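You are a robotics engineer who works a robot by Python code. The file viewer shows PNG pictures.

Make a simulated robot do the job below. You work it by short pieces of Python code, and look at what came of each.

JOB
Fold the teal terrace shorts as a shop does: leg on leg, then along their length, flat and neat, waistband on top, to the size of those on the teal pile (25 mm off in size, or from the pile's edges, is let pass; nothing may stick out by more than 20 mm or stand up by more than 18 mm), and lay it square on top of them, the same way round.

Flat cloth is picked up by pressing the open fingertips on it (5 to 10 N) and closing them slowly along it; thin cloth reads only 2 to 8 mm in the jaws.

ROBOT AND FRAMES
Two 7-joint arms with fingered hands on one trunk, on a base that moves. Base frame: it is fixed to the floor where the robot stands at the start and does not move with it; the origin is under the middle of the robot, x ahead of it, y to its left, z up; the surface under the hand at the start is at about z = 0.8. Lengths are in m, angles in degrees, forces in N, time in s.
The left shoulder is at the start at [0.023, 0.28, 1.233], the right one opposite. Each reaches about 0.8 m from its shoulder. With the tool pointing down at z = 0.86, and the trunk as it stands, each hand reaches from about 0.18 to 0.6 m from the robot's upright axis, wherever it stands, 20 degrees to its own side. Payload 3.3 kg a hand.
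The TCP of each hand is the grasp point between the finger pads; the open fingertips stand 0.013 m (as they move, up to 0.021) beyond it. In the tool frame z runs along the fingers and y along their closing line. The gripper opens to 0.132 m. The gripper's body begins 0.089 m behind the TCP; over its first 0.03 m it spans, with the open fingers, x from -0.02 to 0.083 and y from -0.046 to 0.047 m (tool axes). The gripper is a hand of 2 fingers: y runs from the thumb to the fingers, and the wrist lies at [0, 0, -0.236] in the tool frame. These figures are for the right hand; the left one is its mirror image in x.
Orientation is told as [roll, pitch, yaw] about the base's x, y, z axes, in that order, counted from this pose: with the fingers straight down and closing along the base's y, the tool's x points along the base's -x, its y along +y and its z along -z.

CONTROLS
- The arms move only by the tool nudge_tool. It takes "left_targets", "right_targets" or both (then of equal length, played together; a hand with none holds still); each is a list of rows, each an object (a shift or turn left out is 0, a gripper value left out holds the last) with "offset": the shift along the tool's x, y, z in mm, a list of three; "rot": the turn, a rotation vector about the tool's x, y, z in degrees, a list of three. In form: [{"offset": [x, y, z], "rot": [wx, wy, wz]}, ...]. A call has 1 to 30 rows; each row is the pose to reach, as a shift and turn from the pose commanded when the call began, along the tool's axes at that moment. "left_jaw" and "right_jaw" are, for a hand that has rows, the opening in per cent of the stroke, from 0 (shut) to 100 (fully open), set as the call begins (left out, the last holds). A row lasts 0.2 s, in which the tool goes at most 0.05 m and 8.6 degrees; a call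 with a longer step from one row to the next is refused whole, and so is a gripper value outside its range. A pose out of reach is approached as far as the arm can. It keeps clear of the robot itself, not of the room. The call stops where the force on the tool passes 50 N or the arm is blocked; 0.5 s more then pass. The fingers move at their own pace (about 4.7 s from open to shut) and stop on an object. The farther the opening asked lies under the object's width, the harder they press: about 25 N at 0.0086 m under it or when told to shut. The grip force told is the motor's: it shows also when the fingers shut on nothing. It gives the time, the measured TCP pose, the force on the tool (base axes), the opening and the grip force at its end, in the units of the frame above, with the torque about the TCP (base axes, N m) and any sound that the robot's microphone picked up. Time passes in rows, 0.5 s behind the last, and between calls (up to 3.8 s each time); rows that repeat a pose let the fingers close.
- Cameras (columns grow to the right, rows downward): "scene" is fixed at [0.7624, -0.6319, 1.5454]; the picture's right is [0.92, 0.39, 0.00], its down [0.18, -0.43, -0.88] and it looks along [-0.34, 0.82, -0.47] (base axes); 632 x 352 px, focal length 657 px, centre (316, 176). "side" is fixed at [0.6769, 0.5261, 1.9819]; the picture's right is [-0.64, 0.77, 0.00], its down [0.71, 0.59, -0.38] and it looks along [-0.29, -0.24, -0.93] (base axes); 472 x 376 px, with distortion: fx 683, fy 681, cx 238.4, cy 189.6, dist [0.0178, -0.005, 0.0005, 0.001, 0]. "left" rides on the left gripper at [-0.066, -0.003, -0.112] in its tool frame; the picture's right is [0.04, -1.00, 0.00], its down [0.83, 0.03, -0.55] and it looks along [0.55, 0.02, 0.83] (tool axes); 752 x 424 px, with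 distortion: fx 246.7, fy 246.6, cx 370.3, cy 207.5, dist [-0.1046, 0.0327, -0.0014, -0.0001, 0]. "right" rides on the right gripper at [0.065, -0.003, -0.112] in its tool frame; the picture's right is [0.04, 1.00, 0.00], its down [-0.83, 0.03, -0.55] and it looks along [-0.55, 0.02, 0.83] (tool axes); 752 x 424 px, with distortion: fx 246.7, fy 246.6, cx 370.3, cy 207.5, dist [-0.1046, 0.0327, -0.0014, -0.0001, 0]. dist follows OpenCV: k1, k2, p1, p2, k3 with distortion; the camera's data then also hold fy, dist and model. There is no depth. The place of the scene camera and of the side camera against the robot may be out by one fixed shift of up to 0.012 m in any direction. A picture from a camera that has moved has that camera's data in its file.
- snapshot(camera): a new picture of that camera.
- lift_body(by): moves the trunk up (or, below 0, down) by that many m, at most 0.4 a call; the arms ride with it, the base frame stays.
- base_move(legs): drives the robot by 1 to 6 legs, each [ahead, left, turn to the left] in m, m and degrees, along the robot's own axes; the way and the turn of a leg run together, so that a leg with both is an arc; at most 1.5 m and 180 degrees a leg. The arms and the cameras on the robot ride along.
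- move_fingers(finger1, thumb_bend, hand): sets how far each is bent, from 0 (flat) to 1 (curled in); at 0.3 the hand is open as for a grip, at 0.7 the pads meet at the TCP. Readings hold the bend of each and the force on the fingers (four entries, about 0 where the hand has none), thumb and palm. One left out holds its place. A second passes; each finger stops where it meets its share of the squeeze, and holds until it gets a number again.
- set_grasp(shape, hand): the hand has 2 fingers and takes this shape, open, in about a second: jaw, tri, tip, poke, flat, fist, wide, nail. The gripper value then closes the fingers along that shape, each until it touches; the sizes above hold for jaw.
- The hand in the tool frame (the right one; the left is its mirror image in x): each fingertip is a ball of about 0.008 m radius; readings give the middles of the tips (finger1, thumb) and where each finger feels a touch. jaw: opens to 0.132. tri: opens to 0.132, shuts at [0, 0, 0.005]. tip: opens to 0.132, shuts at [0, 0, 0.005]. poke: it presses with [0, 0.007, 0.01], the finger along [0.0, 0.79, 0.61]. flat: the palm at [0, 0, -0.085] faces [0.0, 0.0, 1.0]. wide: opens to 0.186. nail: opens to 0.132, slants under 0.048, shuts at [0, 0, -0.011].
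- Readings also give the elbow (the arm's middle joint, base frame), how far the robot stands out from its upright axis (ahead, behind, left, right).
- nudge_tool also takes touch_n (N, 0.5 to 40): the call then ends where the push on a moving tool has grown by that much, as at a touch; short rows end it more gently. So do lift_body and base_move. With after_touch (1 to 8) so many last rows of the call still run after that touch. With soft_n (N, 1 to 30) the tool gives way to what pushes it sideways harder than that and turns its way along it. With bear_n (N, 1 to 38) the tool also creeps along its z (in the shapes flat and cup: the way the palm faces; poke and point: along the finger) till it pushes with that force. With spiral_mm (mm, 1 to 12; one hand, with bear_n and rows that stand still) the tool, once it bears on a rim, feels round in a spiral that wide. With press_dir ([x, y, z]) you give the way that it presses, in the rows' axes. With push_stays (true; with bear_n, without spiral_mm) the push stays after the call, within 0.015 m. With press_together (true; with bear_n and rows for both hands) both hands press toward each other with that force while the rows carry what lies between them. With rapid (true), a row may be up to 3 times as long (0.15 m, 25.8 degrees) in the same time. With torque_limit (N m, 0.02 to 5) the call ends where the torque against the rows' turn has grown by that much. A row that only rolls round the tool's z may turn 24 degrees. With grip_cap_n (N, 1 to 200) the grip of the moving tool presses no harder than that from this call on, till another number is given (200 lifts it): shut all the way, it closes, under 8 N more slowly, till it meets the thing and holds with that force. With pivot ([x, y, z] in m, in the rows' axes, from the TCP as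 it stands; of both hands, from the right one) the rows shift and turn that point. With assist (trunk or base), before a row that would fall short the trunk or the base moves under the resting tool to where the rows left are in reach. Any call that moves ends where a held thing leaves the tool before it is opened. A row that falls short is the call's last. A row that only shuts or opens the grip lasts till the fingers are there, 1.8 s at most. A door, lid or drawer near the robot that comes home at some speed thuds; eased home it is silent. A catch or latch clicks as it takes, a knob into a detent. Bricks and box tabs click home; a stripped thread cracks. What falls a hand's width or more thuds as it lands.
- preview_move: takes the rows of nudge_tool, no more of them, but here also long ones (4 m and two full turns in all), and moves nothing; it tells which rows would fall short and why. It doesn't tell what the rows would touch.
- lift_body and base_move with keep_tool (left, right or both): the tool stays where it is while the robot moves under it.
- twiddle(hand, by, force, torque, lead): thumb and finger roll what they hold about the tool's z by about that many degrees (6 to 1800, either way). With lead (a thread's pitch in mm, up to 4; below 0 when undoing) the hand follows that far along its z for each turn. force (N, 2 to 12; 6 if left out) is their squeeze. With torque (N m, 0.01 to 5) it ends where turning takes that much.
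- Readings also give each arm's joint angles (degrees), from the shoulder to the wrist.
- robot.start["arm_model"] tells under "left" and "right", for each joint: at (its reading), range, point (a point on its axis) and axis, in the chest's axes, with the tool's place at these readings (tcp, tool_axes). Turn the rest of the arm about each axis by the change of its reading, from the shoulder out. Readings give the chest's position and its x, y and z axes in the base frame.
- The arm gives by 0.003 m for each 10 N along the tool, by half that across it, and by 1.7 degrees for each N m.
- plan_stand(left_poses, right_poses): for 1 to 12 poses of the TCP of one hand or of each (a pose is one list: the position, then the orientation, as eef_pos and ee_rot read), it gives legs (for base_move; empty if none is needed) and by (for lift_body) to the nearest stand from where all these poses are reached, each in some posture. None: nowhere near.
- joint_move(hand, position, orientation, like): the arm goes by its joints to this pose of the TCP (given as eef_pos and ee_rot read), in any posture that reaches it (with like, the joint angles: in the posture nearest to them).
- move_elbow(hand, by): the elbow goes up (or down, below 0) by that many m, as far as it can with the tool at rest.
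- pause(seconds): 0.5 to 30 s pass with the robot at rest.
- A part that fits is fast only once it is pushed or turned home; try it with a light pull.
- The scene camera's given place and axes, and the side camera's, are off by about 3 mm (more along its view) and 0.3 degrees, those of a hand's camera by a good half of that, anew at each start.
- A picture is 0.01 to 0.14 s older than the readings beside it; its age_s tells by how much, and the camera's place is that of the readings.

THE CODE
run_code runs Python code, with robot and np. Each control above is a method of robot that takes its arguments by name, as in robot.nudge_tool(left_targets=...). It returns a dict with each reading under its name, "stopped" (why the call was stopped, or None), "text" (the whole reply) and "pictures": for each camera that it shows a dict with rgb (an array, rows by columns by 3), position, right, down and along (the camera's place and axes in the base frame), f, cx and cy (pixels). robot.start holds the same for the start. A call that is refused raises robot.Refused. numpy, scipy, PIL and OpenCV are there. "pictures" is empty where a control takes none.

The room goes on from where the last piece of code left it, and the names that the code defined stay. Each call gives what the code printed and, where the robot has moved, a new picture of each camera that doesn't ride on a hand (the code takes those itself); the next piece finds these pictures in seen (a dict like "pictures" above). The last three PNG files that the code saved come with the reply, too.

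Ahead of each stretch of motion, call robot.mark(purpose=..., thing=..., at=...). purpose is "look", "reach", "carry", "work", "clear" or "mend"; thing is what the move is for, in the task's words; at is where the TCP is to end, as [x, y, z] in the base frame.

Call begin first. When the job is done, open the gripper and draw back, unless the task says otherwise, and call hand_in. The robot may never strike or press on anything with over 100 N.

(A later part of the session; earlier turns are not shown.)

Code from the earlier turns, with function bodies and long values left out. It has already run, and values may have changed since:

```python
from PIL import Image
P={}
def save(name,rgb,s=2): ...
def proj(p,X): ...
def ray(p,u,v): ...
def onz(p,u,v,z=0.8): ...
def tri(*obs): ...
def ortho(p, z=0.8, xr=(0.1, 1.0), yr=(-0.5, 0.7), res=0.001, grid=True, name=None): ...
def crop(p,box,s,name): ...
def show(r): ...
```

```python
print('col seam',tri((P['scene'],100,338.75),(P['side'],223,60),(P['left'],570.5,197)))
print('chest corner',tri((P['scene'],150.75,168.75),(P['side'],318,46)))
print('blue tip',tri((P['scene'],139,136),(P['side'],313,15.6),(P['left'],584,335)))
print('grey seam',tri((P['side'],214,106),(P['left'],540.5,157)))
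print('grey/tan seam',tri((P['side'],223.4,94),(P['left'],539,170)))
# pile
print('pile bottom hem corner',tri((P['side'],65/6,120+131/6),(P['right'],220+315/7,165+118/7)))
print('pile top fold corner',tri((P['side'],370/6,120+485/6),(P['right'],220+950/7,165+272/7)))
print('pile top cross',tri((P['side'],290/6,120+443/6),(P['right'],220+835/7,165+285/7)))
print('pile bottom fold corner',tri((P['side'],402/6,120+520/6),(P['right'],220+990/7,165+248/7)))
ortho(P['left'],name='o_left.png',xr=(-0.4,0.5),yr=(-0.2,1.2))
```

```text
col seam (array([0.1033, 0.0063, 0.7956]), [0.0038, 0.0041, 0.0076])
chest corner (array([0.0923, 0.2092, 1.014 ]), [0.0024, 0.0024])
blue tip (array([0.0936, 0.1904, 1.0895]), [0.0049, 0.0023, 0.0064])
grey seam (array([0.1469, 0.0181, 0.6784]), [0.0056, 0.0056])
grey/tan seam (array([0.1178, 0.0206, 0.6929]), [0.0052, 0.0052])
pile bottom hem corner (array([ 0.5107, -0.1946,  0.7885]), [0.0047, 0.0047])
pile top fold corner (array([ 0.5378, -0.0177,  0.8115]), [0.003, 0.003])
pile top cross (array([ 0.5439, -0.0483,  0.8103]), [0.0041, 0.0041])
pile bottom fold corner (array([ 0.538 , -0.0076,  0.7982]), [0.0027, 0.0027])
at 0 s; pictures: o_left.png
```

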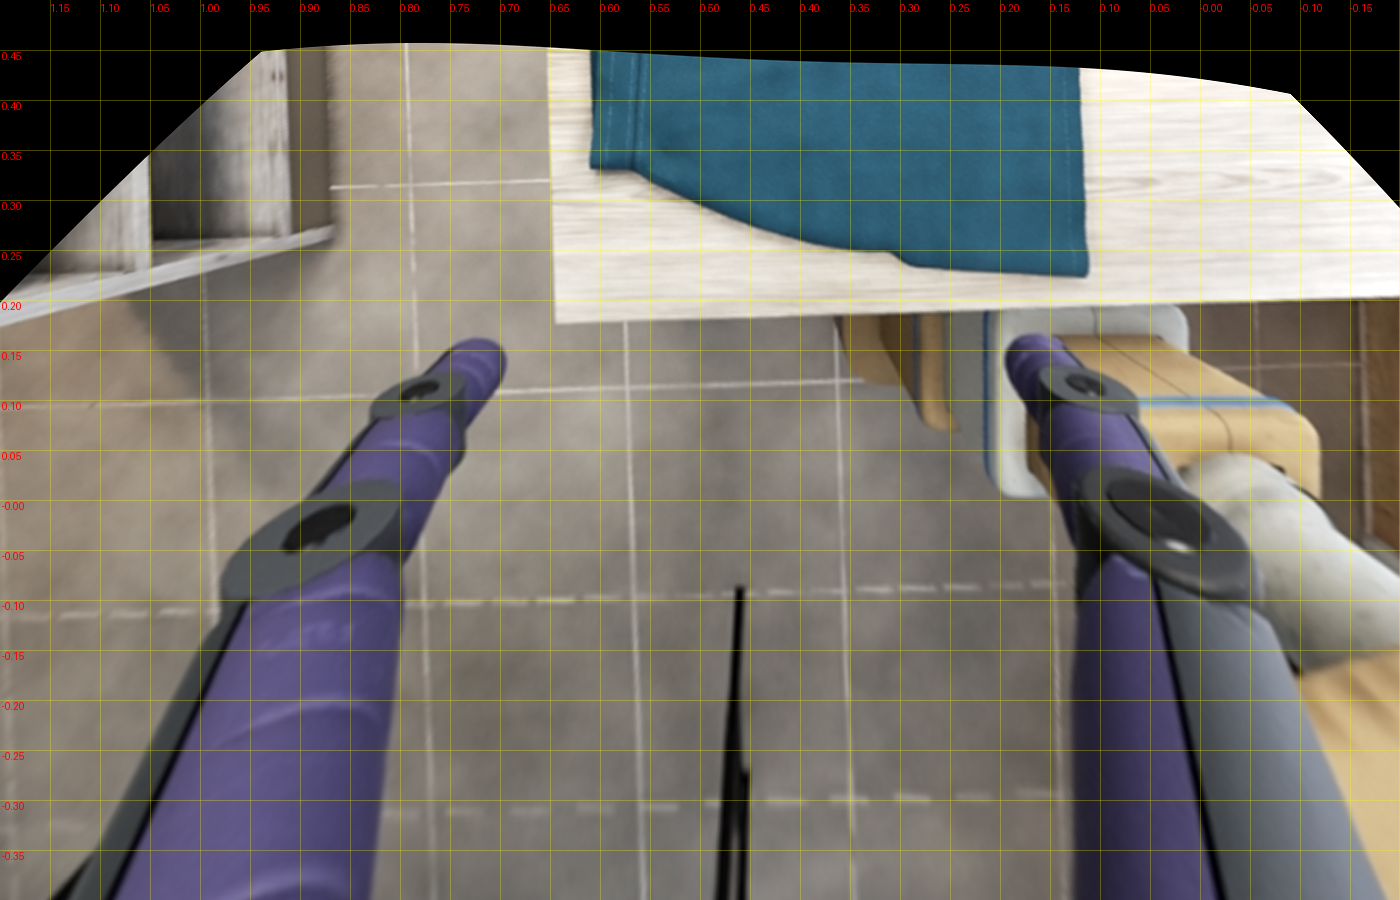

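```python
from scipy.spatial.transform import Rotation as Ro, Slerp
from scipy.optimize import least_squares
AM=robot.start['arm_model']
R0=np.diag([-1.,1,-1])
def rpy2R(rpy): return Ro.from_euler('xyz',rpy,degrees=True).as_matrix()@R0
def R2rpy(R): return Ro.from_matrix(R@R0.T).as_euler('xyz',degrees=True)
def fk(h,q):
    m=AM[h]; R=np.eye(3); t=np.zeros(3); pts=[]
    for i in range(7):
        a=np.array(m['axis'][i]); a=a/np.linalg.norm(a); p=np.array(m['point'][i])
        pts.append(R@p+t)
        Ri=Ro.from_rotvec(a*np.radians(q[i]-m['at'][i])).as_matrix()
        t=t+R@(p-Ri@p); R=R@Ri
    return R@np.array(m['tcp'])+t, R@np.array(m['tool_axes']).T, np.array(pts)
def chest(bx,by,hd,dz):
    Rz=Ro.from_euler('z',hd,degrees=True).as_matrix()
    C=Rz@np.array(robot.start['chest axes']).T
    return np.array([bx,by,0])+Rz@np.array([0.0067,0.0005,0])+[0,0,1.2329+dz],C
def ik(h,pos,R,ch,q0=None,margin=3):
    c,C=ch; pl=C.T@(np.array(pos)-c); Rl=C.T@R
    rg=np.array(AM[h]['range']); lo,hi=rg[:,0]+margin,rg[:,1]-margin
    q0=np.clip(AM[h]['at'] if q0 is None else q0,lo+.1,hi-.1)
    def f(q):
        p,Rr,_=fk(h,q); return np.r_[(p-pl)*1000,np.degrees(Ro.from_matrix(Rr@Rl.T).as_rotvec())*3,0.002*(q-q0)]
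    s=least_squares(f,q0,bounds=(lo,hi),max_nfev=80)
    return s.x,np.linalg.norm(s.fun[:3]),np.linalg.norm(s.fun[3:6])/3
for h in ['left','right']:
    p,R,pts=fk(h,AM[h]['at']); print(h,np.linalg.norm(pts[3]-pts[1]),np.linalg.norm(pts[5]-pts[3]))
    for e in [2,10,20,30,45,90,120,144]:
        q=np.array(AM[h]['at']); q[3]=e; _,_,pts=fk(h,q); print(e,round(np.linalg.norm(pts[5]-pts[1]),3),end='; ')
    print()
def toolR(tilt,az,spin):
    # fingers lean by tilt toward azimuth az; spin about the tool's own axis (0: as at the start)
    return Ro.from_euler('z',az,degrees=True).as_matrix()@Ro.from_euler('y',-tilt,degrees=True).as_matrix()@Ro.from_euler('z',spin,degrees=True).as_matrix()@R0
for st in [(0.075,0.3,15,-0.15),(0.075,0.3,20,-0.15),(0.075,0.3,25,-0.15),(0.075,0.25,20,-0.15)]:
    ch=chest(*st)
    for tilt in [40,45,50,55]:
        q,e1,e2=ik('right',[0.85,0.17,0.812],toolR(tilt,5,180),ch,q0=[90,0,-90,30,0,0,-80])
        q2,e3,e4=ik('left',[0.725,0.57,0.812],toolR(tilt,0,0),ch,q0=[60,20,60,40,0,0,-80])
        print(st,tilt,'R',q.round(),round(e1,1),round(e2,1),'L',q2.round(),round(e3,1),round(e4,1))
```

```text
left 0.2925536873806242 0.2302615252272945
2 0.515; 10 0.517; 20 0.516; 30 0.512; 45 0.498; 90 0.409; 120 0.318; 144 0.232; 
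right 0.29257028215456193 0.23121732201545803
2 0.516; 10 0.518; 20 0.517; 30 0.513; 45 0.499; 90 0.41; 120 0.318; 144 0.232; 
(0.075, 0.3, 15, -0.15) 40 R [  92.    5. -141.   23.  -34.   17. -125.] 0.0 0.0 L [ 66. -14.  -7.  30.   0. -56.  90.] 0.0 0.0
(0.075, 0.3, 15, -0.15) 45 R [  94.   13. -127.   38.  -35.   -2. -132.] 0.0 0.0 L [ 59. -13.  -9.  42.   0. -56.  91.] 0.0 0.0
(0.075, 0.3, 15, -0.15) 50 R [  95.   17. -128.   48.  -30.  -12. -129.] 0.0 0.0 L [ 53. -11. -12.  49.  -2. -53.  94.] 0.0 0.0
(0.075, 0.3, 15, -0.15) 55 R [  93.   20. -125.   54.  -26.  -21. -132.] 0.0 0.0 L [ 50.  -9. -16.  54.  -3. -48.  99.] 0.0 0.0
(0.075, 0.3, 20, -0.15) 40 R [  97.   22. -124.   44.  -41.   -2. -133.] 0.0 0.0 L [ 75. -19.  -5.  12.   0. -44.  90.] 9.1 2.6
(0.075, 0.3, 20, -0.15) 45 R [  98.   25. -127.   54.  -36.  -11. -129.] 0.0 0.0 L [ 74. -19.  -6.  12.   0. -40.  90.] 2.0 0.5
(0.075, 0.3, 20, -0.15) 50 R [  97.   28. -126.   61.  -32.  -19. -129.] 0.0 0.0 L [ 63. -17. -12.  30.  -2. -43.  94.] 0.0 0.0
(0.075, 0.3, 20, -0.15) 55 R [  94.   32. -122.   66.  -28.  -28. -133.] 0.0 0.0 L [ 56. -18.  -8.  39.   2. -41.  86.] 0.0 0.0
(0.075, 0.3, 25, -0.15) 40 R [ 100.   33. -125.   59.  -42.   -9. -130.] 0.0 0.0 L [ 73. -20. -19.  14. -11. -39. 106.] 24.4 6.4
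(0.075, 0.3, 25, -0.15) 45 R [  99.   37. -123.   66.  -39.  -18. -130.] 0.0 0.0 L [ 72. -20. -21.  14. -10. -35. 107.] 18.0 4.2
(0.075, 0.3, 25, -0.15) 50 R [  99.   39. -126.   71.  -33.  -25. -128.] 0.0 0.0 L [ 71. -20. -22.  14.  -9. -31. 107.] 11.8 2.4
(0.075, 0.3, 25, -0.15) 55 R [  99.   39. -130.   75.  -27.  -32. -127.] 0.0 0.0 L [ 70. -20. -24.  13.  -8. -26. 107.] 5.9 1.0
(0.075, 0.25, 20, -0.15) 40 R [  95.   10. -131.   33.  -41.    5. -127.] 0.0 0.0 L [ 75. -15.   1.  12.   0. -43.  82.] 10.5 2.9
(0.075, 0.25, 20, -0.15) 45 R [  96.   16. -128.   45.  -38.   -8. -126.] 0.0 0.0 L [ 74. -15.   2.  12.   0. -40.  81.] 3.5 0.9
(0.075, 0.25, 20, -0.15) 50 R [  96.   19. -127.   53.  -35.  -17. -125.] 0.0 0.0 L [ 65. -15.   1.  27.  -1. -42.  81.] 0.0 0.0
(0.075, 0.25, 20, -0.15) 55 R [  95.   21. -127.   58.  -31.  -26. -125.] 0.0 0.0 L [ 59. -10. -10.  36.  -8. -39.  94.] 0.0 0.0
at 0 s; pictures: none, as the robot has not moved
```

```python
rng=np.random.default_rng(0)
def sols(h,pos,R,ch,n=60):
    rg=np.array(AM[h]['range']); out=[]
    for i in range(n):
        q,e1,e2=ik(h,pos,R,ch,q0=rng.uniform(rg[:,0],rg[:,1]))
        if e1<1 and e2<0.5:
            el=ch[0]+ch[1]@fk(h,q)[2][3]
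            out.append((q,el,np.min(np.minimum(q-rg[:,0],rg[:,1]-q))))
    out.sort(key=lambda o:o[0][2]); return out
def psols(*a,**k):
    last=None
    for q,el,m in sols(*a,**k):
        if last is None or np.abs(q-last).max()>14:
            print('  ',q.round().astype(int),'elbow',el.round(2),'margin',round(m)); last=q
ch=chest(0.075,0.3,15,-0.15)
print('L'); psols('left',[0.725,0.57,0.812],toolR(45,0,0),ch)
print('L flipped'); psols('left',[0.725,0.57,0.812],toolR(45,0,180),ch)
print('R'); psols('right',[0.85,0.17,0.812],toolR(45,5,180),ch)
```

```text
L
   [  97   -7 -144   39  -22    8 -122] elbow [0.32 0.6  1.09] margin 3
   [  91   -4 -120   34  -33    1 -145] elbow [0.32 0.61 1.07] margin 19
   [  87   -3 -101   30  -38   -7 -162] elbow [0.31 0.61 1.06] margin 10
   [ 79  -1 -67  29 -39 -26 169] elbow [0.31 0.62 1.03] margin 3
   [ 74  -1 -52  32 -36 -36 154] elbow [0.31 0.62 1.01] margin 18
   [ 68  -2 -37  36 -30 -45 138] elbow [0.3  0.62 0.99] margin 21
   [ 63  -6 -23  40 -19 -52 119] elbow [0.29 0.6  0.97] margin 17
   [ 59 -12 -10  42  -2 -56  94] elbow [0.29 0.58 0.96] margin 11
   [ 59 -18   1  41  13 -54  72] elbow [0.29 0.55 0.96] margin 5
L flipped
   [  95   -6 -136   37  -26    6   50] elbow [0.32 0.6  1.08] margin 11
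   [  91   -4 -120   34  -33    1   35] elbow [0.32 0.61 1.07] margin 19
   [ 85  -2 -93  29 -40 -12  11] elbow [0.31 0.61 1.05] margin 21
   [ 81  -1 -77  28 -40 -21  -3] elbow [0.31 0.62 1.04] margin 22
   [ 75  -1 -56  31 -37 -33 -21] elbow [0.31 0.62 1.02] margin 22
   [ 70  -1 -42  34 -33 -42 -35] elbow [0.3  0.62 1.  ] margin 22
   [ 64  -4 -27  39 -23 -50 -55] elbow [0.29 0.61 0.97] margin 19
   [ 60  -8 -17  41 -12 -55 -72] elbow [0.29 0.59 0.96] margin 15
   [ 59 -13  -8  42   1 -56 -91] elbow [0.29 0.57 0.96] margin 10
   [  60  -20    5   40   17  -53 -114] elbow [0.29 0.54 0.97] margin 3
R
   [  97   10 -144   41  -28    4 -117] elbow [0.46 0.07 1.09] margin 3
   [  92   14 -119   36  -37   -6 -139] elbow [0.46 0.06 1.07] margin 28
   [  86   16  -96   33  -41  -16 -157] elbow [0.46 0.05 1.06] margin 15
   [  82   17  -81   33  -42  -24 -169] elbow [0.46 0.05 1.05] margin 3
   [ 74  18 -55  36 -38 -39 169] elbow [0.45 0.04 1.02] margin 3
   [ 68  17 -39  39 -31 -48 153] elbow [0.45 0.04 0.99] margin 19
   [ 62  13 -25  43 -21 -54 135] elbow [0.44 0.05 0.97] margin 36
   [ 60  10 -17  45 -11 -57 121] elbow [0.43 0.06 0.96] margin 33
   [ 58   2  -3  45   9 -58  92] elbow [0.42 0.09 0.95] margin 25
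   [ 61  -6  11  42  26 -52  67] elbow [0.42 0.12 0.96] margin 17
   [ 70 -12  38  35  39 -37  37] elbow [0.43 0.15 1.  ] margin 11
   [ 82 -15  79  34  41 -14   3] elbow [0.43 0.15 1.04] margin 8
   [ 95 -12 131  42  24   6 -40] elbow [0.44 0.15 1.09] margin 11
at 0 s; pictures: none, as the robot has not moved
```

```python
S=dict(robot.start)
def upd(r):
    global S
    S={**S,**{k:v for k,v in r.items() if k!='pictures'}}
    return r
def brief(r,hs=('left','right')):
    upd(r)
    print('t',S['clock'],'stopped',r.get('stopped'),'base',S['robot x, y, heading'],'chest',S['chest position'])
    for h in hs:
        print(' ',h,S[h+'_eef_pos'],S[h+'_ee_rot'],'F',S[h+'_contact_force'],'gap',S[h+'_finger_gap'],'grip',S[h+'_grip_force'],'q',S[h+'_joint angles'],'elb',S[h+'_elbow'],'tips',S[h+'_fingertips'])
def snap(*cs):
    return {c:robot.snapshot(camera=c)['pictures'][c] for c in cs}
P0=dict(P)
robot.mark(purpose='reach',thing='teal terrace shorts, far leg',at=[0.85,0.19,0.81])
r=robot.lift_body(by=-0.15); brief(r); print(r['text'])
P1=snap('scene','side','left','right')
save('l.png',P1['left']['rgb']); save('r.png',P1['right']['rgb'])
```

```text
t 2.4 stopped None base [0.0005, 0.0021, 0.1] chest [0.0178, 0.0021, 1.0827]
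  left [0.3105, 0.436, 0.9746] [0.0, 0.1, 0.0] F [0.1, 0.1, -0.1] gap 0.1318 grip 0.0 q [-1.5, 144.1, 6.1, 115.0, -57.7, 45.7, -135.1] elb [0.085, 0.448, 1.316] tips [[0.0008, 0.0749, 0.0042], [0.0, -0.0751, 0.004]]
  right [0.3463, 0.0025, 0.9464] [-0.6, -0.3, 0.2] F [0.0, -0.2, -0.1] gap 0.1318 grip 0.0 q [129.7, -11.7, -96.8, 78.5, -83.8, 36.7, 89.7] elb [0.263, -0.194, 1.243] tips [[0.0004, 0.0737, 0.0055], [-0.0001, -0.0739, 0.005]]
clock: 2.4
left_eef_pos: [0.3105, 0.436, 0.9746]
left_ee_rot: [0.0, 0.1, 0.0]
left_contact_force: [0.1, 0.1, -0.1]
left_ft_torque: [-0.01, 0.02, 0.0]
left_finger_gap: 0.1318
left_grip_force: 0.0
left_shape: jaw
left_bend: [0.3, 0.3]
left_finger forces: [0.0, 0.0, 0.0, 0.0, 0.0, 0.0]
left_fingertips: [[0.0008, 0.0749, 0.0042], [0.0, -0.0751, 0.004]]
left_joint angles: [-1.5, 144.1, 6.1, 115.0, -57.7, 45.7, -135.1]
left_elbow: [0.085, 0.448, 1.316]
right_eef_pos: [0.3463, 0.0025, 0.9464]
right_ee_rot: [-0.6, -0.3, 0.2]
right_contact_force: [0.0, -0.2, -0.1]
right_ft_torque: [0.04, -0.01, 0.0]
right_finger_gap: 0.1318
right_grip_force: 0.0
right_shape: jaw
right_bend: [0.3, 0.3]
right_finger forces: [0.0, 0.1, 0.1, 0.1, 0.0, 0.0]
right_fingertips: [[0.0004, 0.0737, 0.0055], [-0.0001, -0.0739, 0.005]]
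right_joint angles: [129.7, -11.7, -96.8, 78.5, -83.8, 36.7, 89.7]
right_elbow: [0.263, -0.194, 1.243]
trunk travel left (down, up): [-0.365, 0.396]
robot x, y, heading: [0.0005, 0.0021, 0.1]
stands out: [0.4, 0.28, 0.52, 0.34]
chest position: [0.0178, 0.0021, 1.0827]
chest axes: [[0.9974, -0.0001, -0.0717], [0.0, 1.0, -0.002], [0.0717, 0.002, 0.9974]]
at 2 s; pictures: scene, side, l.png, r.png
```

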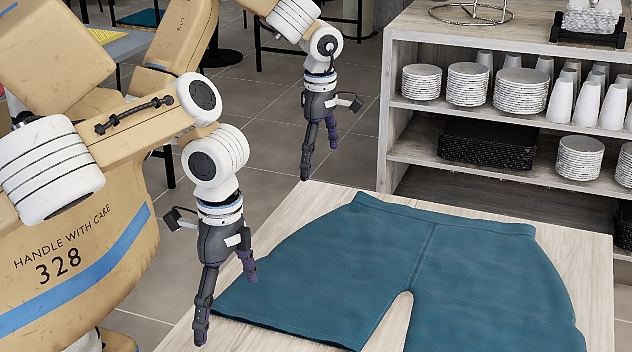

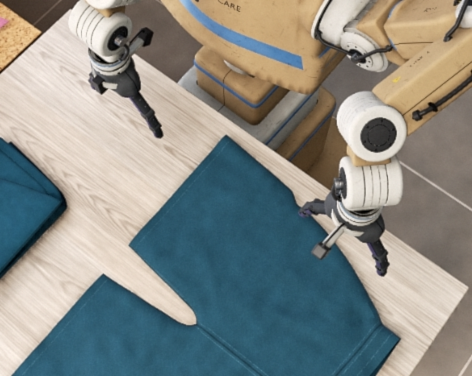

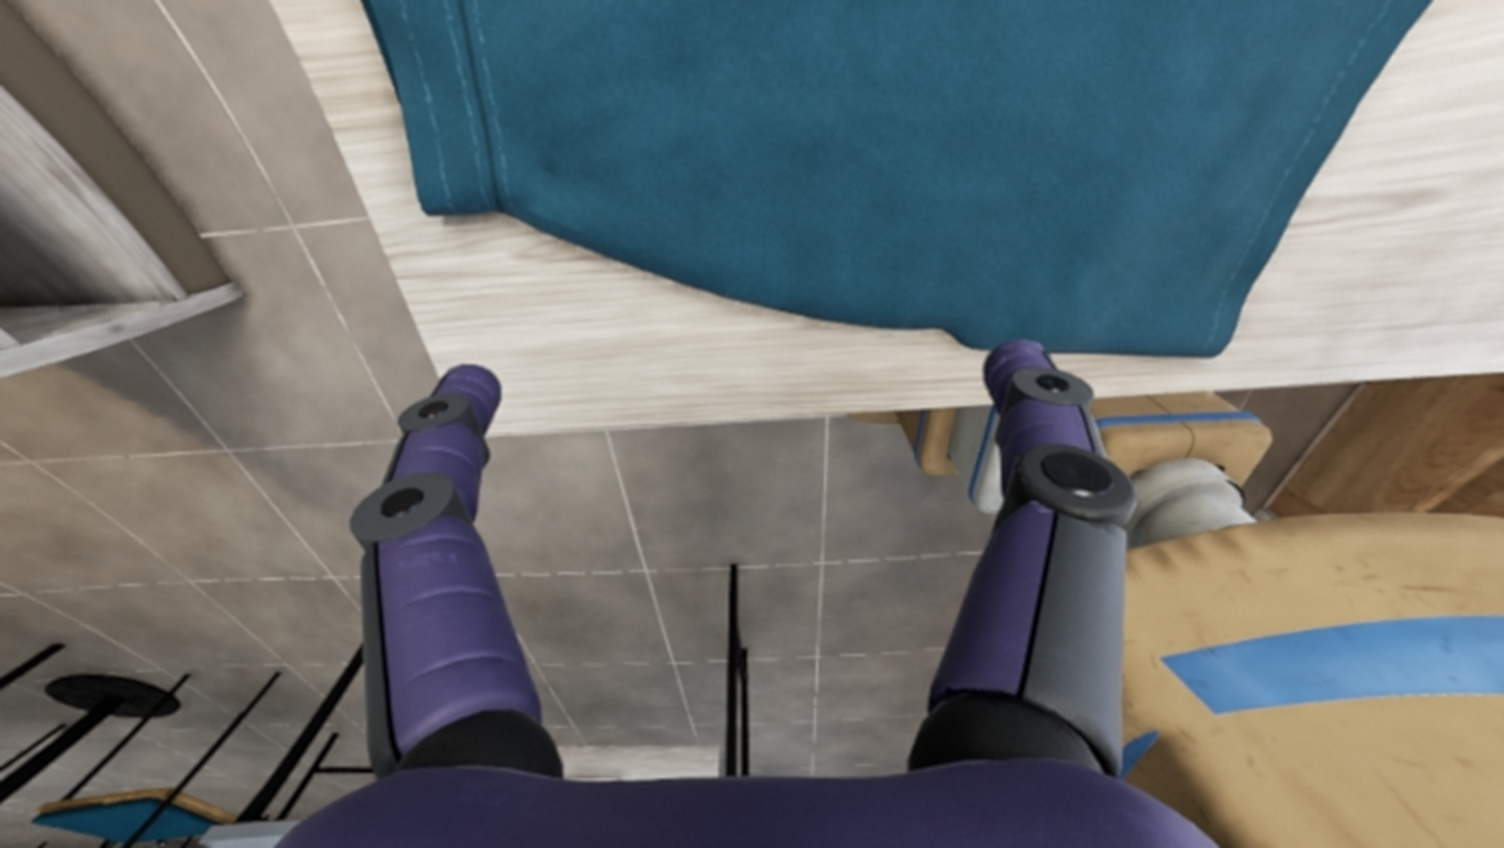

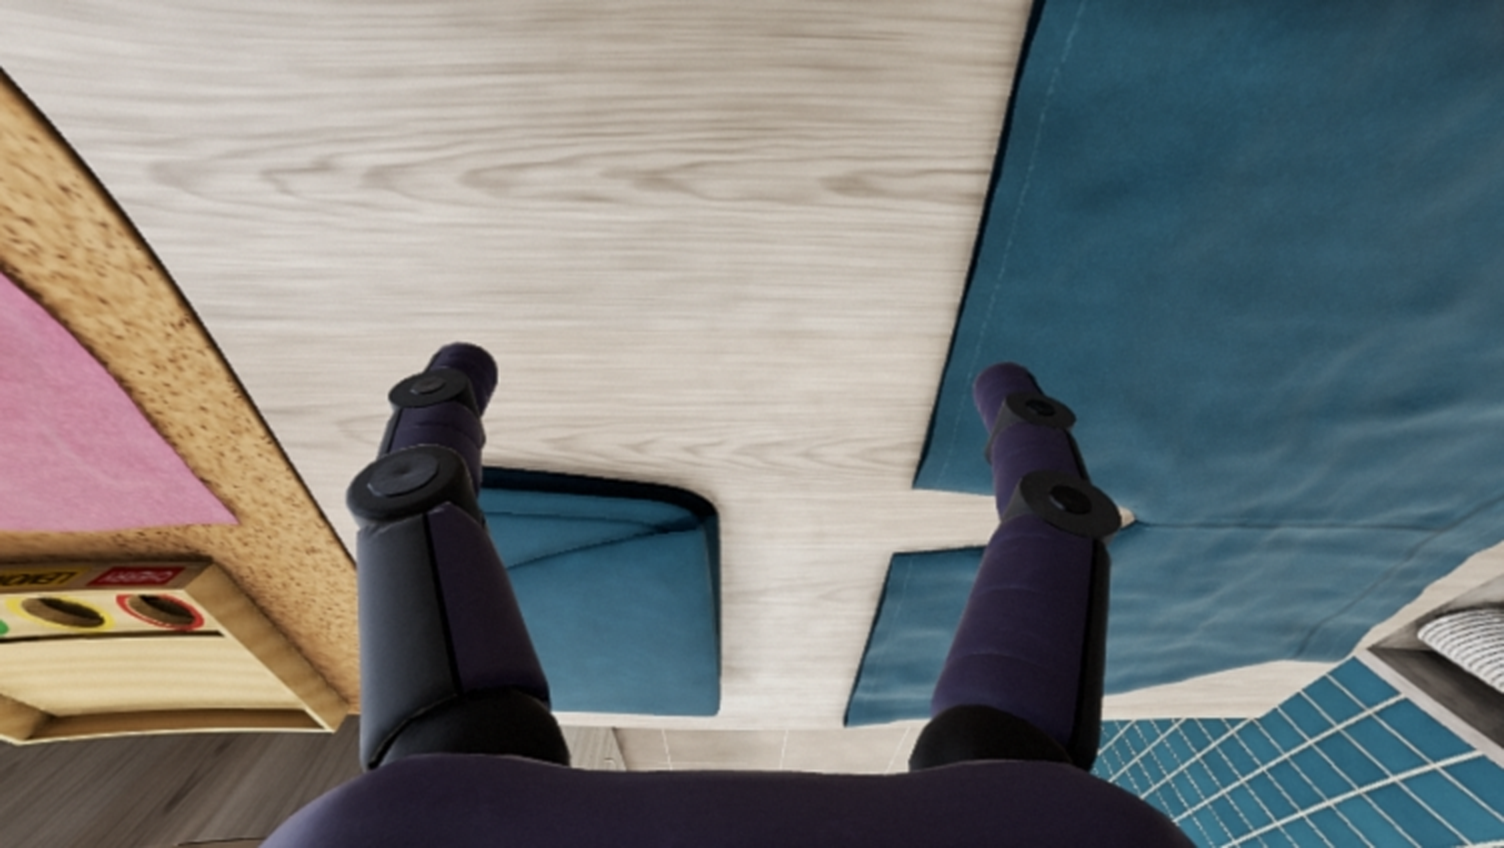

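```python
print('col seam',tri((P1['side'],223.5,80),(P1['left'],594,211)))
print('table corner',tri((P0['left'],267.5,173.5),(P1['left'],231,217)))
print('pile far fold corner',tri((P0['right'],360.5,295),(P1['right'],359,357.5)))
print('pile top fold corner',tri((P0['right'],220+950/7,165+272/7),(P1['right'],351,265)))
print('far hem corner',tri((P0['right'],413.5,305),(P1['right'],422.5,362.5)))
print('near inner hem corner',tri((P0['right'],434,190),(P1['right'],457,243.5)))
print('blue tip',tri((P1['scene'],151,214),(P1['side'],302,67),(P1['left'],581,329)))
crop(P1['side'],(150,0,360,180),5,'b.png')
crop(P1['right'],(220,215,400,380),6,'a.png')
ortho(P1['right'],name='o_right.png')
```

```text
col seam (array([0.1083, 0.0099, 0.7215]), [0.001, 0.001])
table corner (array([0.1798, 0.6427, 0.8051]), [0.0012, 0.0012])
pile far fold corner (array([ 0.7897, -0.0029,  0.8335]), [0.0019, 0.0019])
pile top fold corner (array([ 0.5285, -0.0179,  0.8288]), [0.0014, 0.0014])
far hem corner (array([0.8537, 0.1388, 0.8132]), [0.0012, 0.0012])
near inner hem corner (array([0.5047, 0.1268, 0.8051]), [0.0011, 0.0011])
blue tip (array([0.0957, 0.1887, 0.9363]), [0.0051, 0.001, 0.0054])
at 2 s; pictures: b.png, a.png, o_right.png
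```

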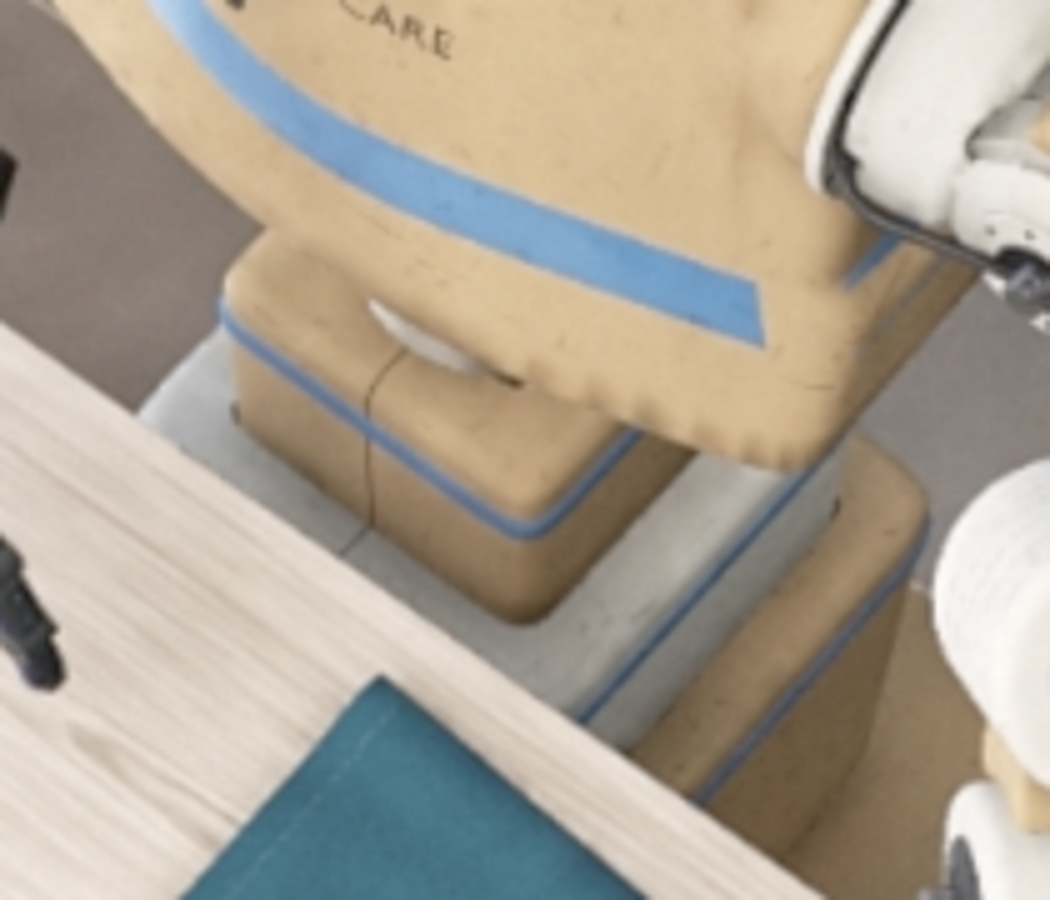

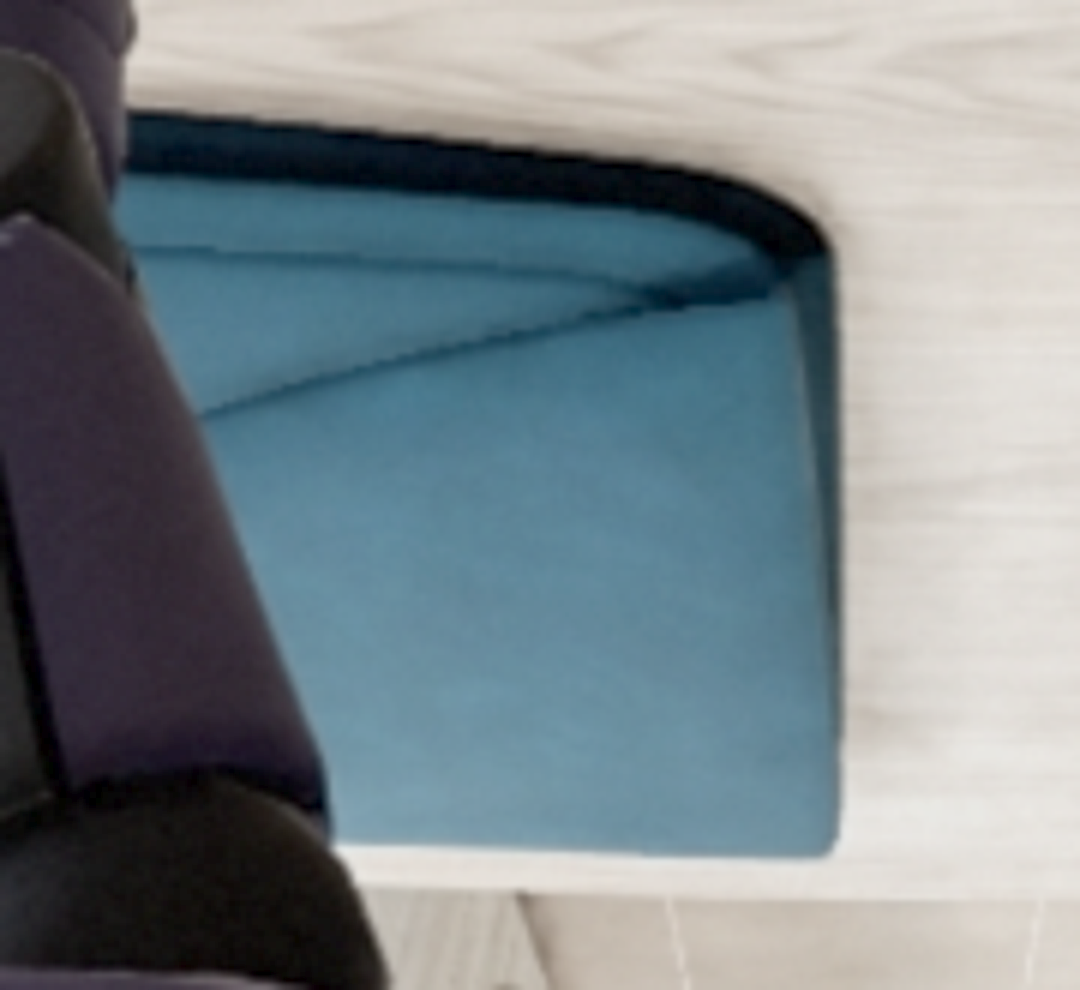

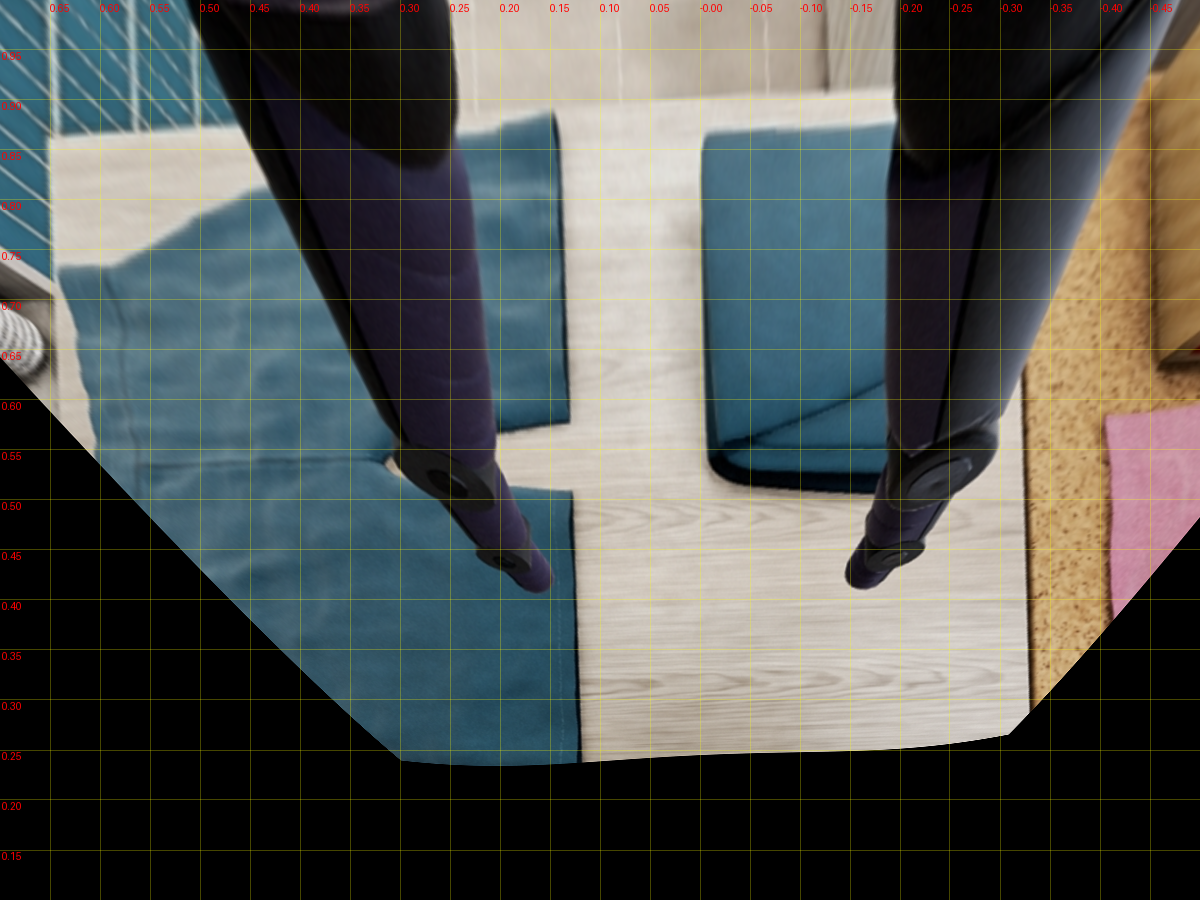

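```python
def pose(h): return np.array(S[h+'_eef_pos'],float), rpy2R(S[h+'_ee_rot'])
def rows_from(p0,Rr0,poses):
    return [{'offset':(Rr0.T@(p-p0)*1000).round(2).tolist(),'rot':np.degrees(Ro.from_matrix(Rr0.T@R).as_rotvec()).round(3).tolist()} for p,R in poses]
def baseT(b):
    return np.array([b[0],b[1],0.]),Ro.from_euler('z',b[2],degrees=True).as_matrix()
def rel(poses,stand,dz=0):
    # poses meant for 'stand' -> the equivalent poses for where the robot stands now
    t0,B0=baseT(S['robot x, y, heading']); t1,B1=baseT(stand)
    return [(B0@B1.T@(p-t1)+t0-[0,0,dz],B0@B1.T@R) for p,R in poses]
def carried(pr,stand):
    t0,B0=baseT(S['robot x, y, heading']); t1,B1=baseT(stand)
    return B1@B0.T@(pr[0]-t0)+t1,B1@B0.T@pr[1]
def tas(p,tilt,az,spin): return np.array(p,float),toolR(tilt,az,spin)
def lin(a,b,n,ease=False):
    a=np.array(a,float);b=np.array(b,float)
    ts=np.arange(1,n+1)/n
    return [a+(b-a)*t for t in ts]
def P6(v): return tas(v[:3],*v[3:6])
def preview(L=None,R=None,stand=None,dz=0):
    kw={}
    for h,ps in (('left',L),('right',R)):
        if ps is not None:
            if stand is not None: ps=rel(ps,stand,dz)
            kw[h+'_targets']=rows_from(*pose(h),ps)
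    r=robot.preview_move(**kw); return r
st=(0.06,0.3,15)
pl=carried(pose('left'),st); pr=carried(pose('right'),st); print(pl[0],pr[0])
Lp=[P6(v) for v in lin([*pl[0],0,15,0],[0.71,0.55,0.86,45,0,0],24)]
for sp in (180,-180):
    Rp=[P6(v) for v in lin([*pr[0],0,15,0],[0.82,0.19,0.86,45,5,sp],24)]
    r=preview(R=Rp,stand=st); print(sp,r['text'])
r=preview(L=Lp,stand=st); print(r)
```

```text
[0.24800667 0.79902175 0.9746    ] [0.39407    0.38930307 0.9464    ]
180 every row is in reach
right fingertips at the last pose, as now bent (base frame): [[0.696, -0.375, 0.857], [0.721, -0.229, 0.857]]
-180 right hand would fall short: row 15, 16, 17, 18, 19, 20, 21, 22, 23 (row 15: joint 5, 7 at its end (1 is at the shoulder); short by 0.012 m and 6.0 degrees; another posture of the arm reaches the last pose; with assist the robot looks for a place from which the rows are in reach)
right fingertips at the last pose, as now bent (base frame): [[0.696, -0.375, 0.857], [0.721, -0.229, 0.857]]
{'stopped': None, 'text': 'left hand would fall short: row 14, 15, 16, 17, 18, 19, 20, 21, 22, 23, 24 (row 14: joint 1, 2 at its end (1 is at the shoulder); short by 0.013 m and 1.0 degrees; another posture of the arm reaches the last pose; with assist the robot looks for a place from which the rows are in reach)\nleft fingertips at the last pose, as now bent (base frame): [[0.715, 0.146, 0.858], [0.677, 0.002, 0.857]]', 'left hand would fall short': 'row 14, 15, 16, 17, 18, 19, 20, 21, 22, 23, 24 (row 14: joint 1, 2 at its end (1 is at the shoulder); short by 0.013 m and 1.0 degrees; another posture of the arm reaches the last pose; with assist the robot looks for a place from which the rows are in reach)', 'left fingertips at the last pose, as now bent (base frame)': [[0.715, 0.146, 0.858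], [0.677, 0.002, 0.857]], 'pictures': {}}
at 2 s; pictures: scene, side
```

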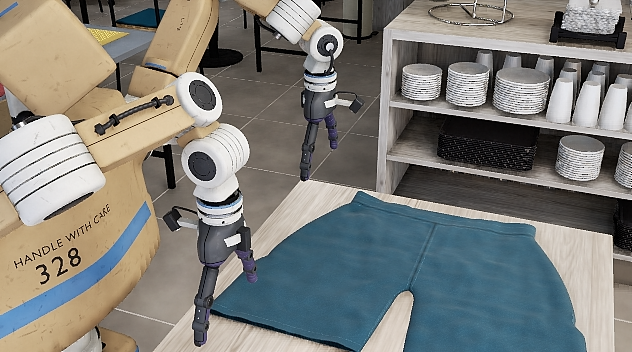

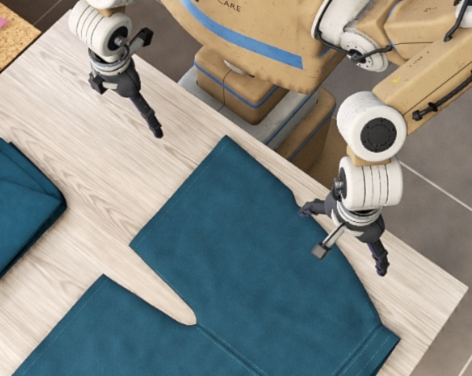

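```python
def chest_at(st,dz=0):
    t0,B0=baseT(S['robot x, y, heading']); t1,B1=baseT(st)
    c=B1@B0.T@(np.array(S['chest position'])-t0)+t1+[0,0,dz]
    return c,B1@B0.T@np.array(S['chest axes']).T
for st in [(0.06,0.3,15),(0.06,0.3,18),(0.06,0.32,17)]:
    ch=chest_at(st)
    for tilt in [35,40,45,50]:
        q,e1,e2=ik('right',[0.84,0.19,0.805],toolR(tilt,5,180),ch,q0=[92,14,-119,36,-37,-6,-139])
        q2,e3,e4=ik('left',[0.73,0.545,0.805],toolR(tilt,0,0),ch,q0=[91,-4,-120,34,-33,1,-145])
        print(st,tilt,'R',q.round(),round(e1,1),round(e2,1),'L',q2.round(),round(e3,1),round(e4,1))
ch=chest_at((0.06,0.31,16))
qL,_,_=ik('left',[0.68,0.55,0.89],toolR(45,0,0),ch,q0=[95,0,-120,50,-33,1,-140]); print(qL.round())
q0=np.array(S['left_joint angles'])
for t in np.linspace(0,1,9):
    p,R,pts=fk('left',q0+(qL-q0)*t); print((ch[0]+ch[1]@p).round(2),'elbow',(ch[0]+ch[1]@pts[3]).round(2),'z',(ch[1]@R)[:,2].round(2))
```

```text
(0.06, 0.3, 15) 35 R [  93.    1. -144.   14.  -35.   25. -124.] 6.1 2.4 L [  92.  -17. -144.   14.  -29.   25. -128.] 12.6 4.6
(0.06, 0.3, 15) 40 R [  93.    2. -140.   18.  -35.   18. -126.] 0.0 0.0 L [  91.  -17. -144.   14.  -28.   22. -128.] 5.6 1.9
(0.06, 0.3, 15) 45 R [  94.   12. -118.   35.  -38.   -7. -138.] 0.0 0.0 L [  90.  -15. -132.   17.  -30.   12. -137.] 0.0 0.0
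(0.06, 0.3, 15) 50 R [  94.   16. -119.   46.  -33.  -16. -136.] 0.0 0.0 L [  92.   -5. -120.   36.  -28.   -7. -143.] 0.0 0.0
(0.06, 0.3, 18) 35 R [  93.    4. -144.   15.  -38.   26. -125.] 0.2 0.1 L [  91.  -19. -144.   14.  -27.   23. -128.] 19.8 6.8
(0.06, 0.3, 18) 40 R [  95.   14. -118.   34.  -43.   -2. -139.] 0.0 0.0 L [  90.  -19. -144.   13.  -25.   20. -128.] 13.0 4.2
(0.06, 0.3, 18) 45 R [  96.   20. -118.   47.  -39.  -12. -135.] 0.0 0.0 L [  88.  -19. -144.   13.  -24.   17. -128.] 6.2 1.8
(0.06, 0.3, 18) 50 R [  96.   23. -119.   55.  -34.  -20. -133.] 0.0 0.0 L [  88.  -18. -136.   15.  -24.    9. -134.] 0.0 0.0
(0.06, 0.32, 17) 35 R [  94.    5. -144.   17.  -37.   26. -126.] 0.0 0.0 L [  91.  -20. -144.   14.  -28.   23. -127.] 18.2 6.4
(0.06, 0.32, 17) 40 R [  96.   16. -119.   35.  -42.   -1. -140.] 0.0 0.0 L [  90.  -20. -144.   14.  -27.   20. -127.] 11.4 3.8
(0.06, 0.32, 17) 45 R [  96.   21. -118.   47.  -38.  -11. -137.] 0.0 0.0 L [  89.  -20. -144.   15.  -25.   16. -126.] 4.6 1.4
(0.06, 0.32, 17) 50 R [  96.   25. -119.   55.  -32.  -19. -135.] 0.0 0.0 L [  88.  -16. -122.   19.  -29.    1. -145.] 0.0 0.0
[ 107.    3. -112.   60.  -45.   -9. -135.]
[0.24 0.81 0.98] elbow [0.02 0.76 1.32] z [ 0.  0. -1.]
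[0.25 0.87 0.96] elbow [-0.05  0.81  1.25] z [ 0.3  -0.11 -0.95]
[0.27 0.9  0.91] elbow [-0.07  0.85  1.17] z [ 0.49 -0.2  -0.85]
[0.32 0.88 0.84] elbow [-0.04  0.87  1.09] z [ 0.58 -0.3  -0.76]
[0.4  0.82 0.79] elbow [0.03 0.87 1.03] z [ 0.59 -0.39 -0.71]
[0.49 0.73 0.76] elbow [0.12 0.85 1.01] z [ 0.54 -0.44 -0.71]
[0.56 0.65 0.77] elbow [0.2  0.8  1.03] z [ 0.51 -0.4  -0.77]
[0.62 0.59 0.81] elbow [0.27 0.74 1.08] z [ 0.55 -0.23 -0.8 ]
[0.68 0.55 0.89] elbow [0.3  0.65 1.14] z [ 0.71  0.   -0.71]
at 2 s; pictures: none, as the robot has not moved
```

```python
def leg_to(st):
    t0,B0=baseT(S['robot x, y, heading']); d=B0.T@(np.array([st[0],st[1],0])-t0)
    th=np.radians(st[2]-S['robot x, y, heading'][2])
    if abs(th)<1e-4: return [float(d[0]),float(d[1]),0.0]
    V=np.array([[np.sin(th),-(1-np.cos(th))],[1-np.cos(th),np.sin(th)]])/th
    a=np.linalg.solve(V,d[:2]); return [round(float(a[0]),4),round(float(a[1]),4),round(float(np.degrees(th)),2)]
lg=leg_to((0.063,0.30,14)); print(lg)
robot.mark(purpose='reach',thing='teal terrace shorts, far leg',at=[0.84,0.19,0.81])
r=robot.base_move(legs=[lg]); brief(r)
P2=snap('left','right')
ortho(P2['right'],name='o_right.png',z=0.805); save('l.png',P2['left']['rgb'])
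```

```text
[0.0988, 0.2887, 13.9]
t 4.8 stopped None base [0.0634, 0.2934, 13.9] chest [0.0801, 0.3, 1.0827]
  left [0.2612, 0.7912, 0.9733] [-0.1, 0.1, 13.8] F [0.3, -0.4, -0.1] gap 0.1318 grip 0.0 q [-1.7, 144.0, 6.1, 115.0, -57.7, 45.6, -135.2] elb [0.04, 0.749, 1.316] tips [[0.0008, 0.0749, 0.0042], [0.0, -0.0751, 0.004]]
  right [0.3988, 0.378, 0.9456] [-0.7, -0.2, 14.0] F [-0.2, 0.0, 0.3] gap 0.1318 grip 0.0 q [129.6, -11.7, -96.8, 78.7, -83.8, 36.6, 89.8] elb [0.365, 0.167, 1.243] tips [[0.0004, 0.0737, 0.0055], [-0.0001, -0.0739, 0.005]]
at 5 s; pictures: scene, side, o_right.png, l.png
```

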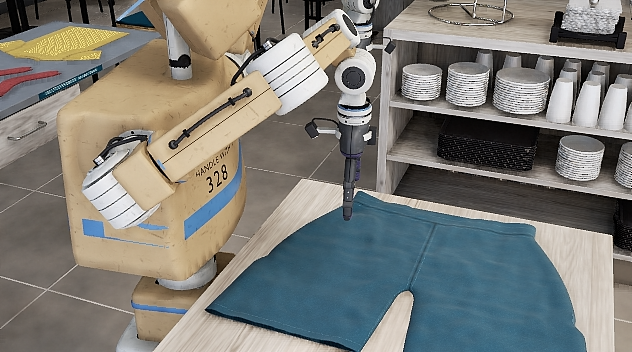

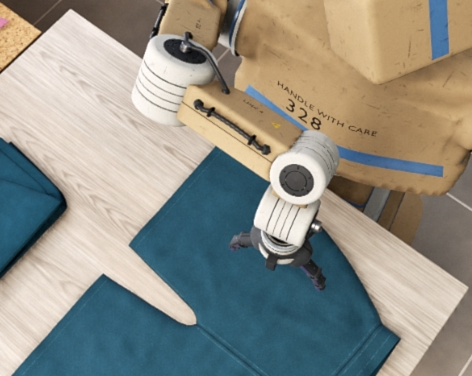

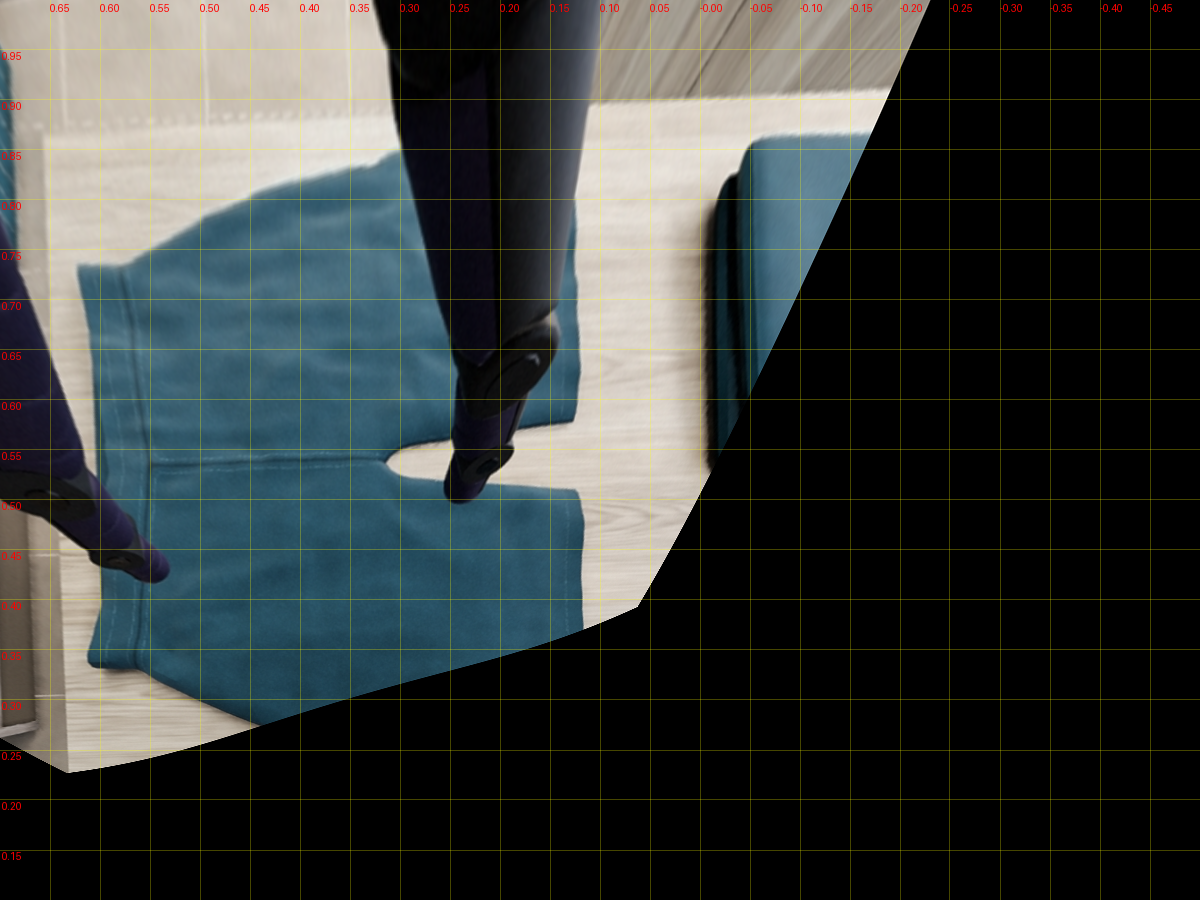

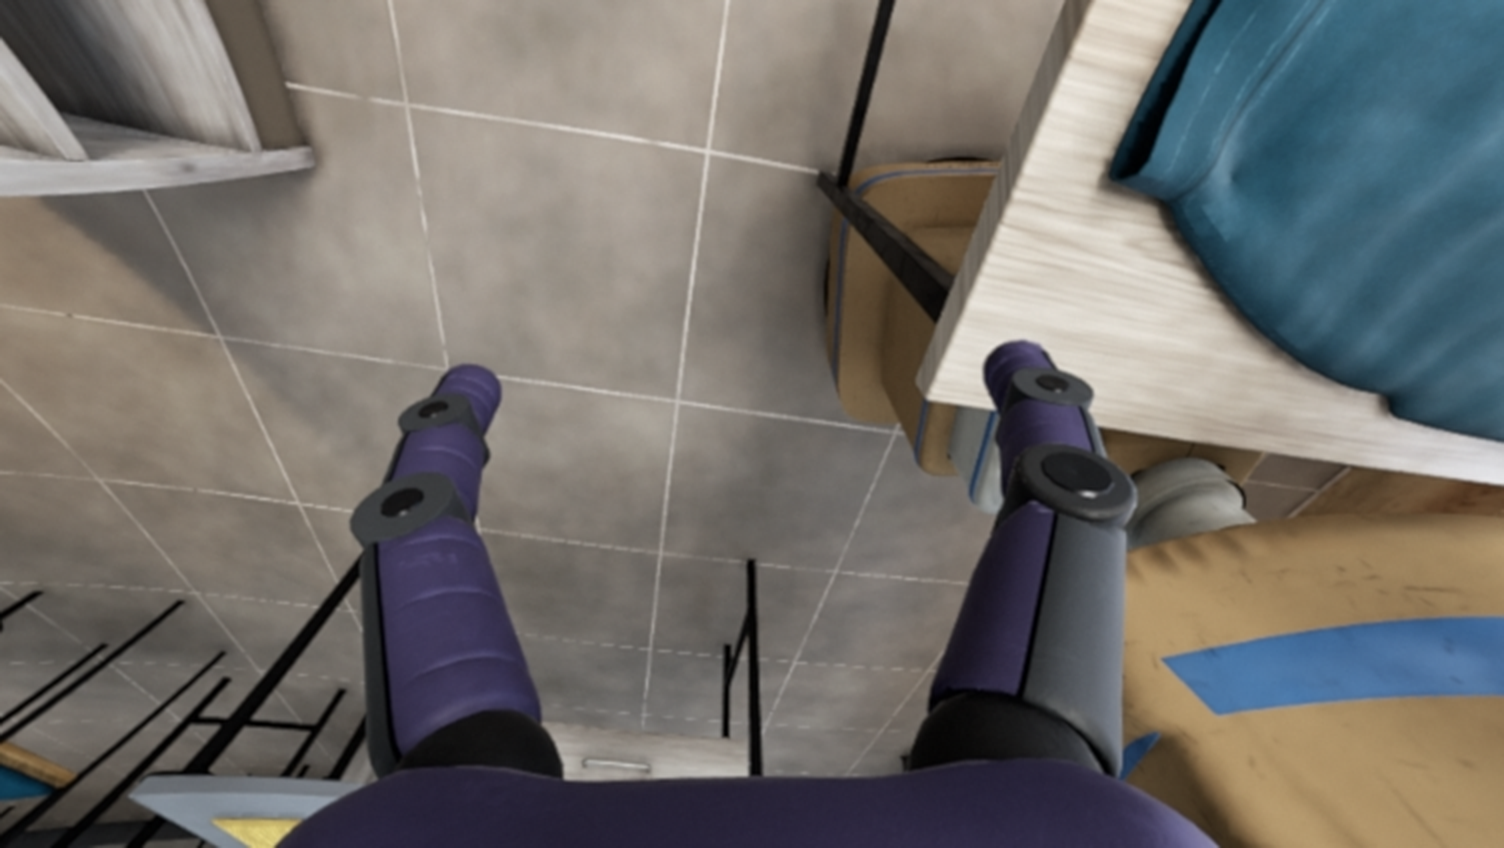

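```python
print('leg foot',onz(P2['left'],411,88,0.0))
ch=chest_at(S['robot x, y, heading'])
tgt=[0.64,0.57,0.95]
qL,e1,e2=ik('left',tgt,toolR(45,0,0),ch,q0=[110,5,-115,65,-45,-9,-135]); print(qL.round(),e1,e2)
robot.mark(purpose='reach',thing='teal terrace shorts, far waist corner',at=[0.73,0.545,0.81])
r=robot.joint_move(hand='left',position=tgt,orientation=R2rpy(toolR(45,0,0)).round(2).tolist(),like=qL.round(1).tolist()); brief(r)
P3=snap('left'); save('l.png',P3['left']['rgb'])
```

```text
leg foot [0.22321001 0.61105971 0.        ]
[ 119.   17. -111.   82.  -52.  -10. -128.] 4.206670563533105e-05 1.3285020137532552e-05
t 9.3 stopped None base [0.0634, 0.2933, 13.9] chest [0.0815, 0.2984, 1.0826]
  left [0.6398, 0.5702, 0.9504] [-0.1, -45.1, 0.1] F [0.4, -0.1, 0.2] gap 0.1318 grip 0.1 q [118.7, 18.3, -109.9, 83.5, -52.9, -11.4, -127.3] elb [0.269, 0.7, 1.193] tips [[0.0008, 0.0749, 0.0042], [0.0, -0.0751, 0.004]]
  right [0.3989, 0.3771, 0.9458] [-0.6, -0.2, 14.0] F [-0.2, 0.1, 0.0] gap 0.1318 grip 0.0 q [129.5, -11.8, -96.3, 78.7, -84.1, 36.4, 90.0] elb [0.365, 0.168, 1.242] tips [[0.0004, 0.0737, 0.0055], [-0.0001, -0.0739, 0.005]]
at 9 s; pictures: scene, side, l.png
```

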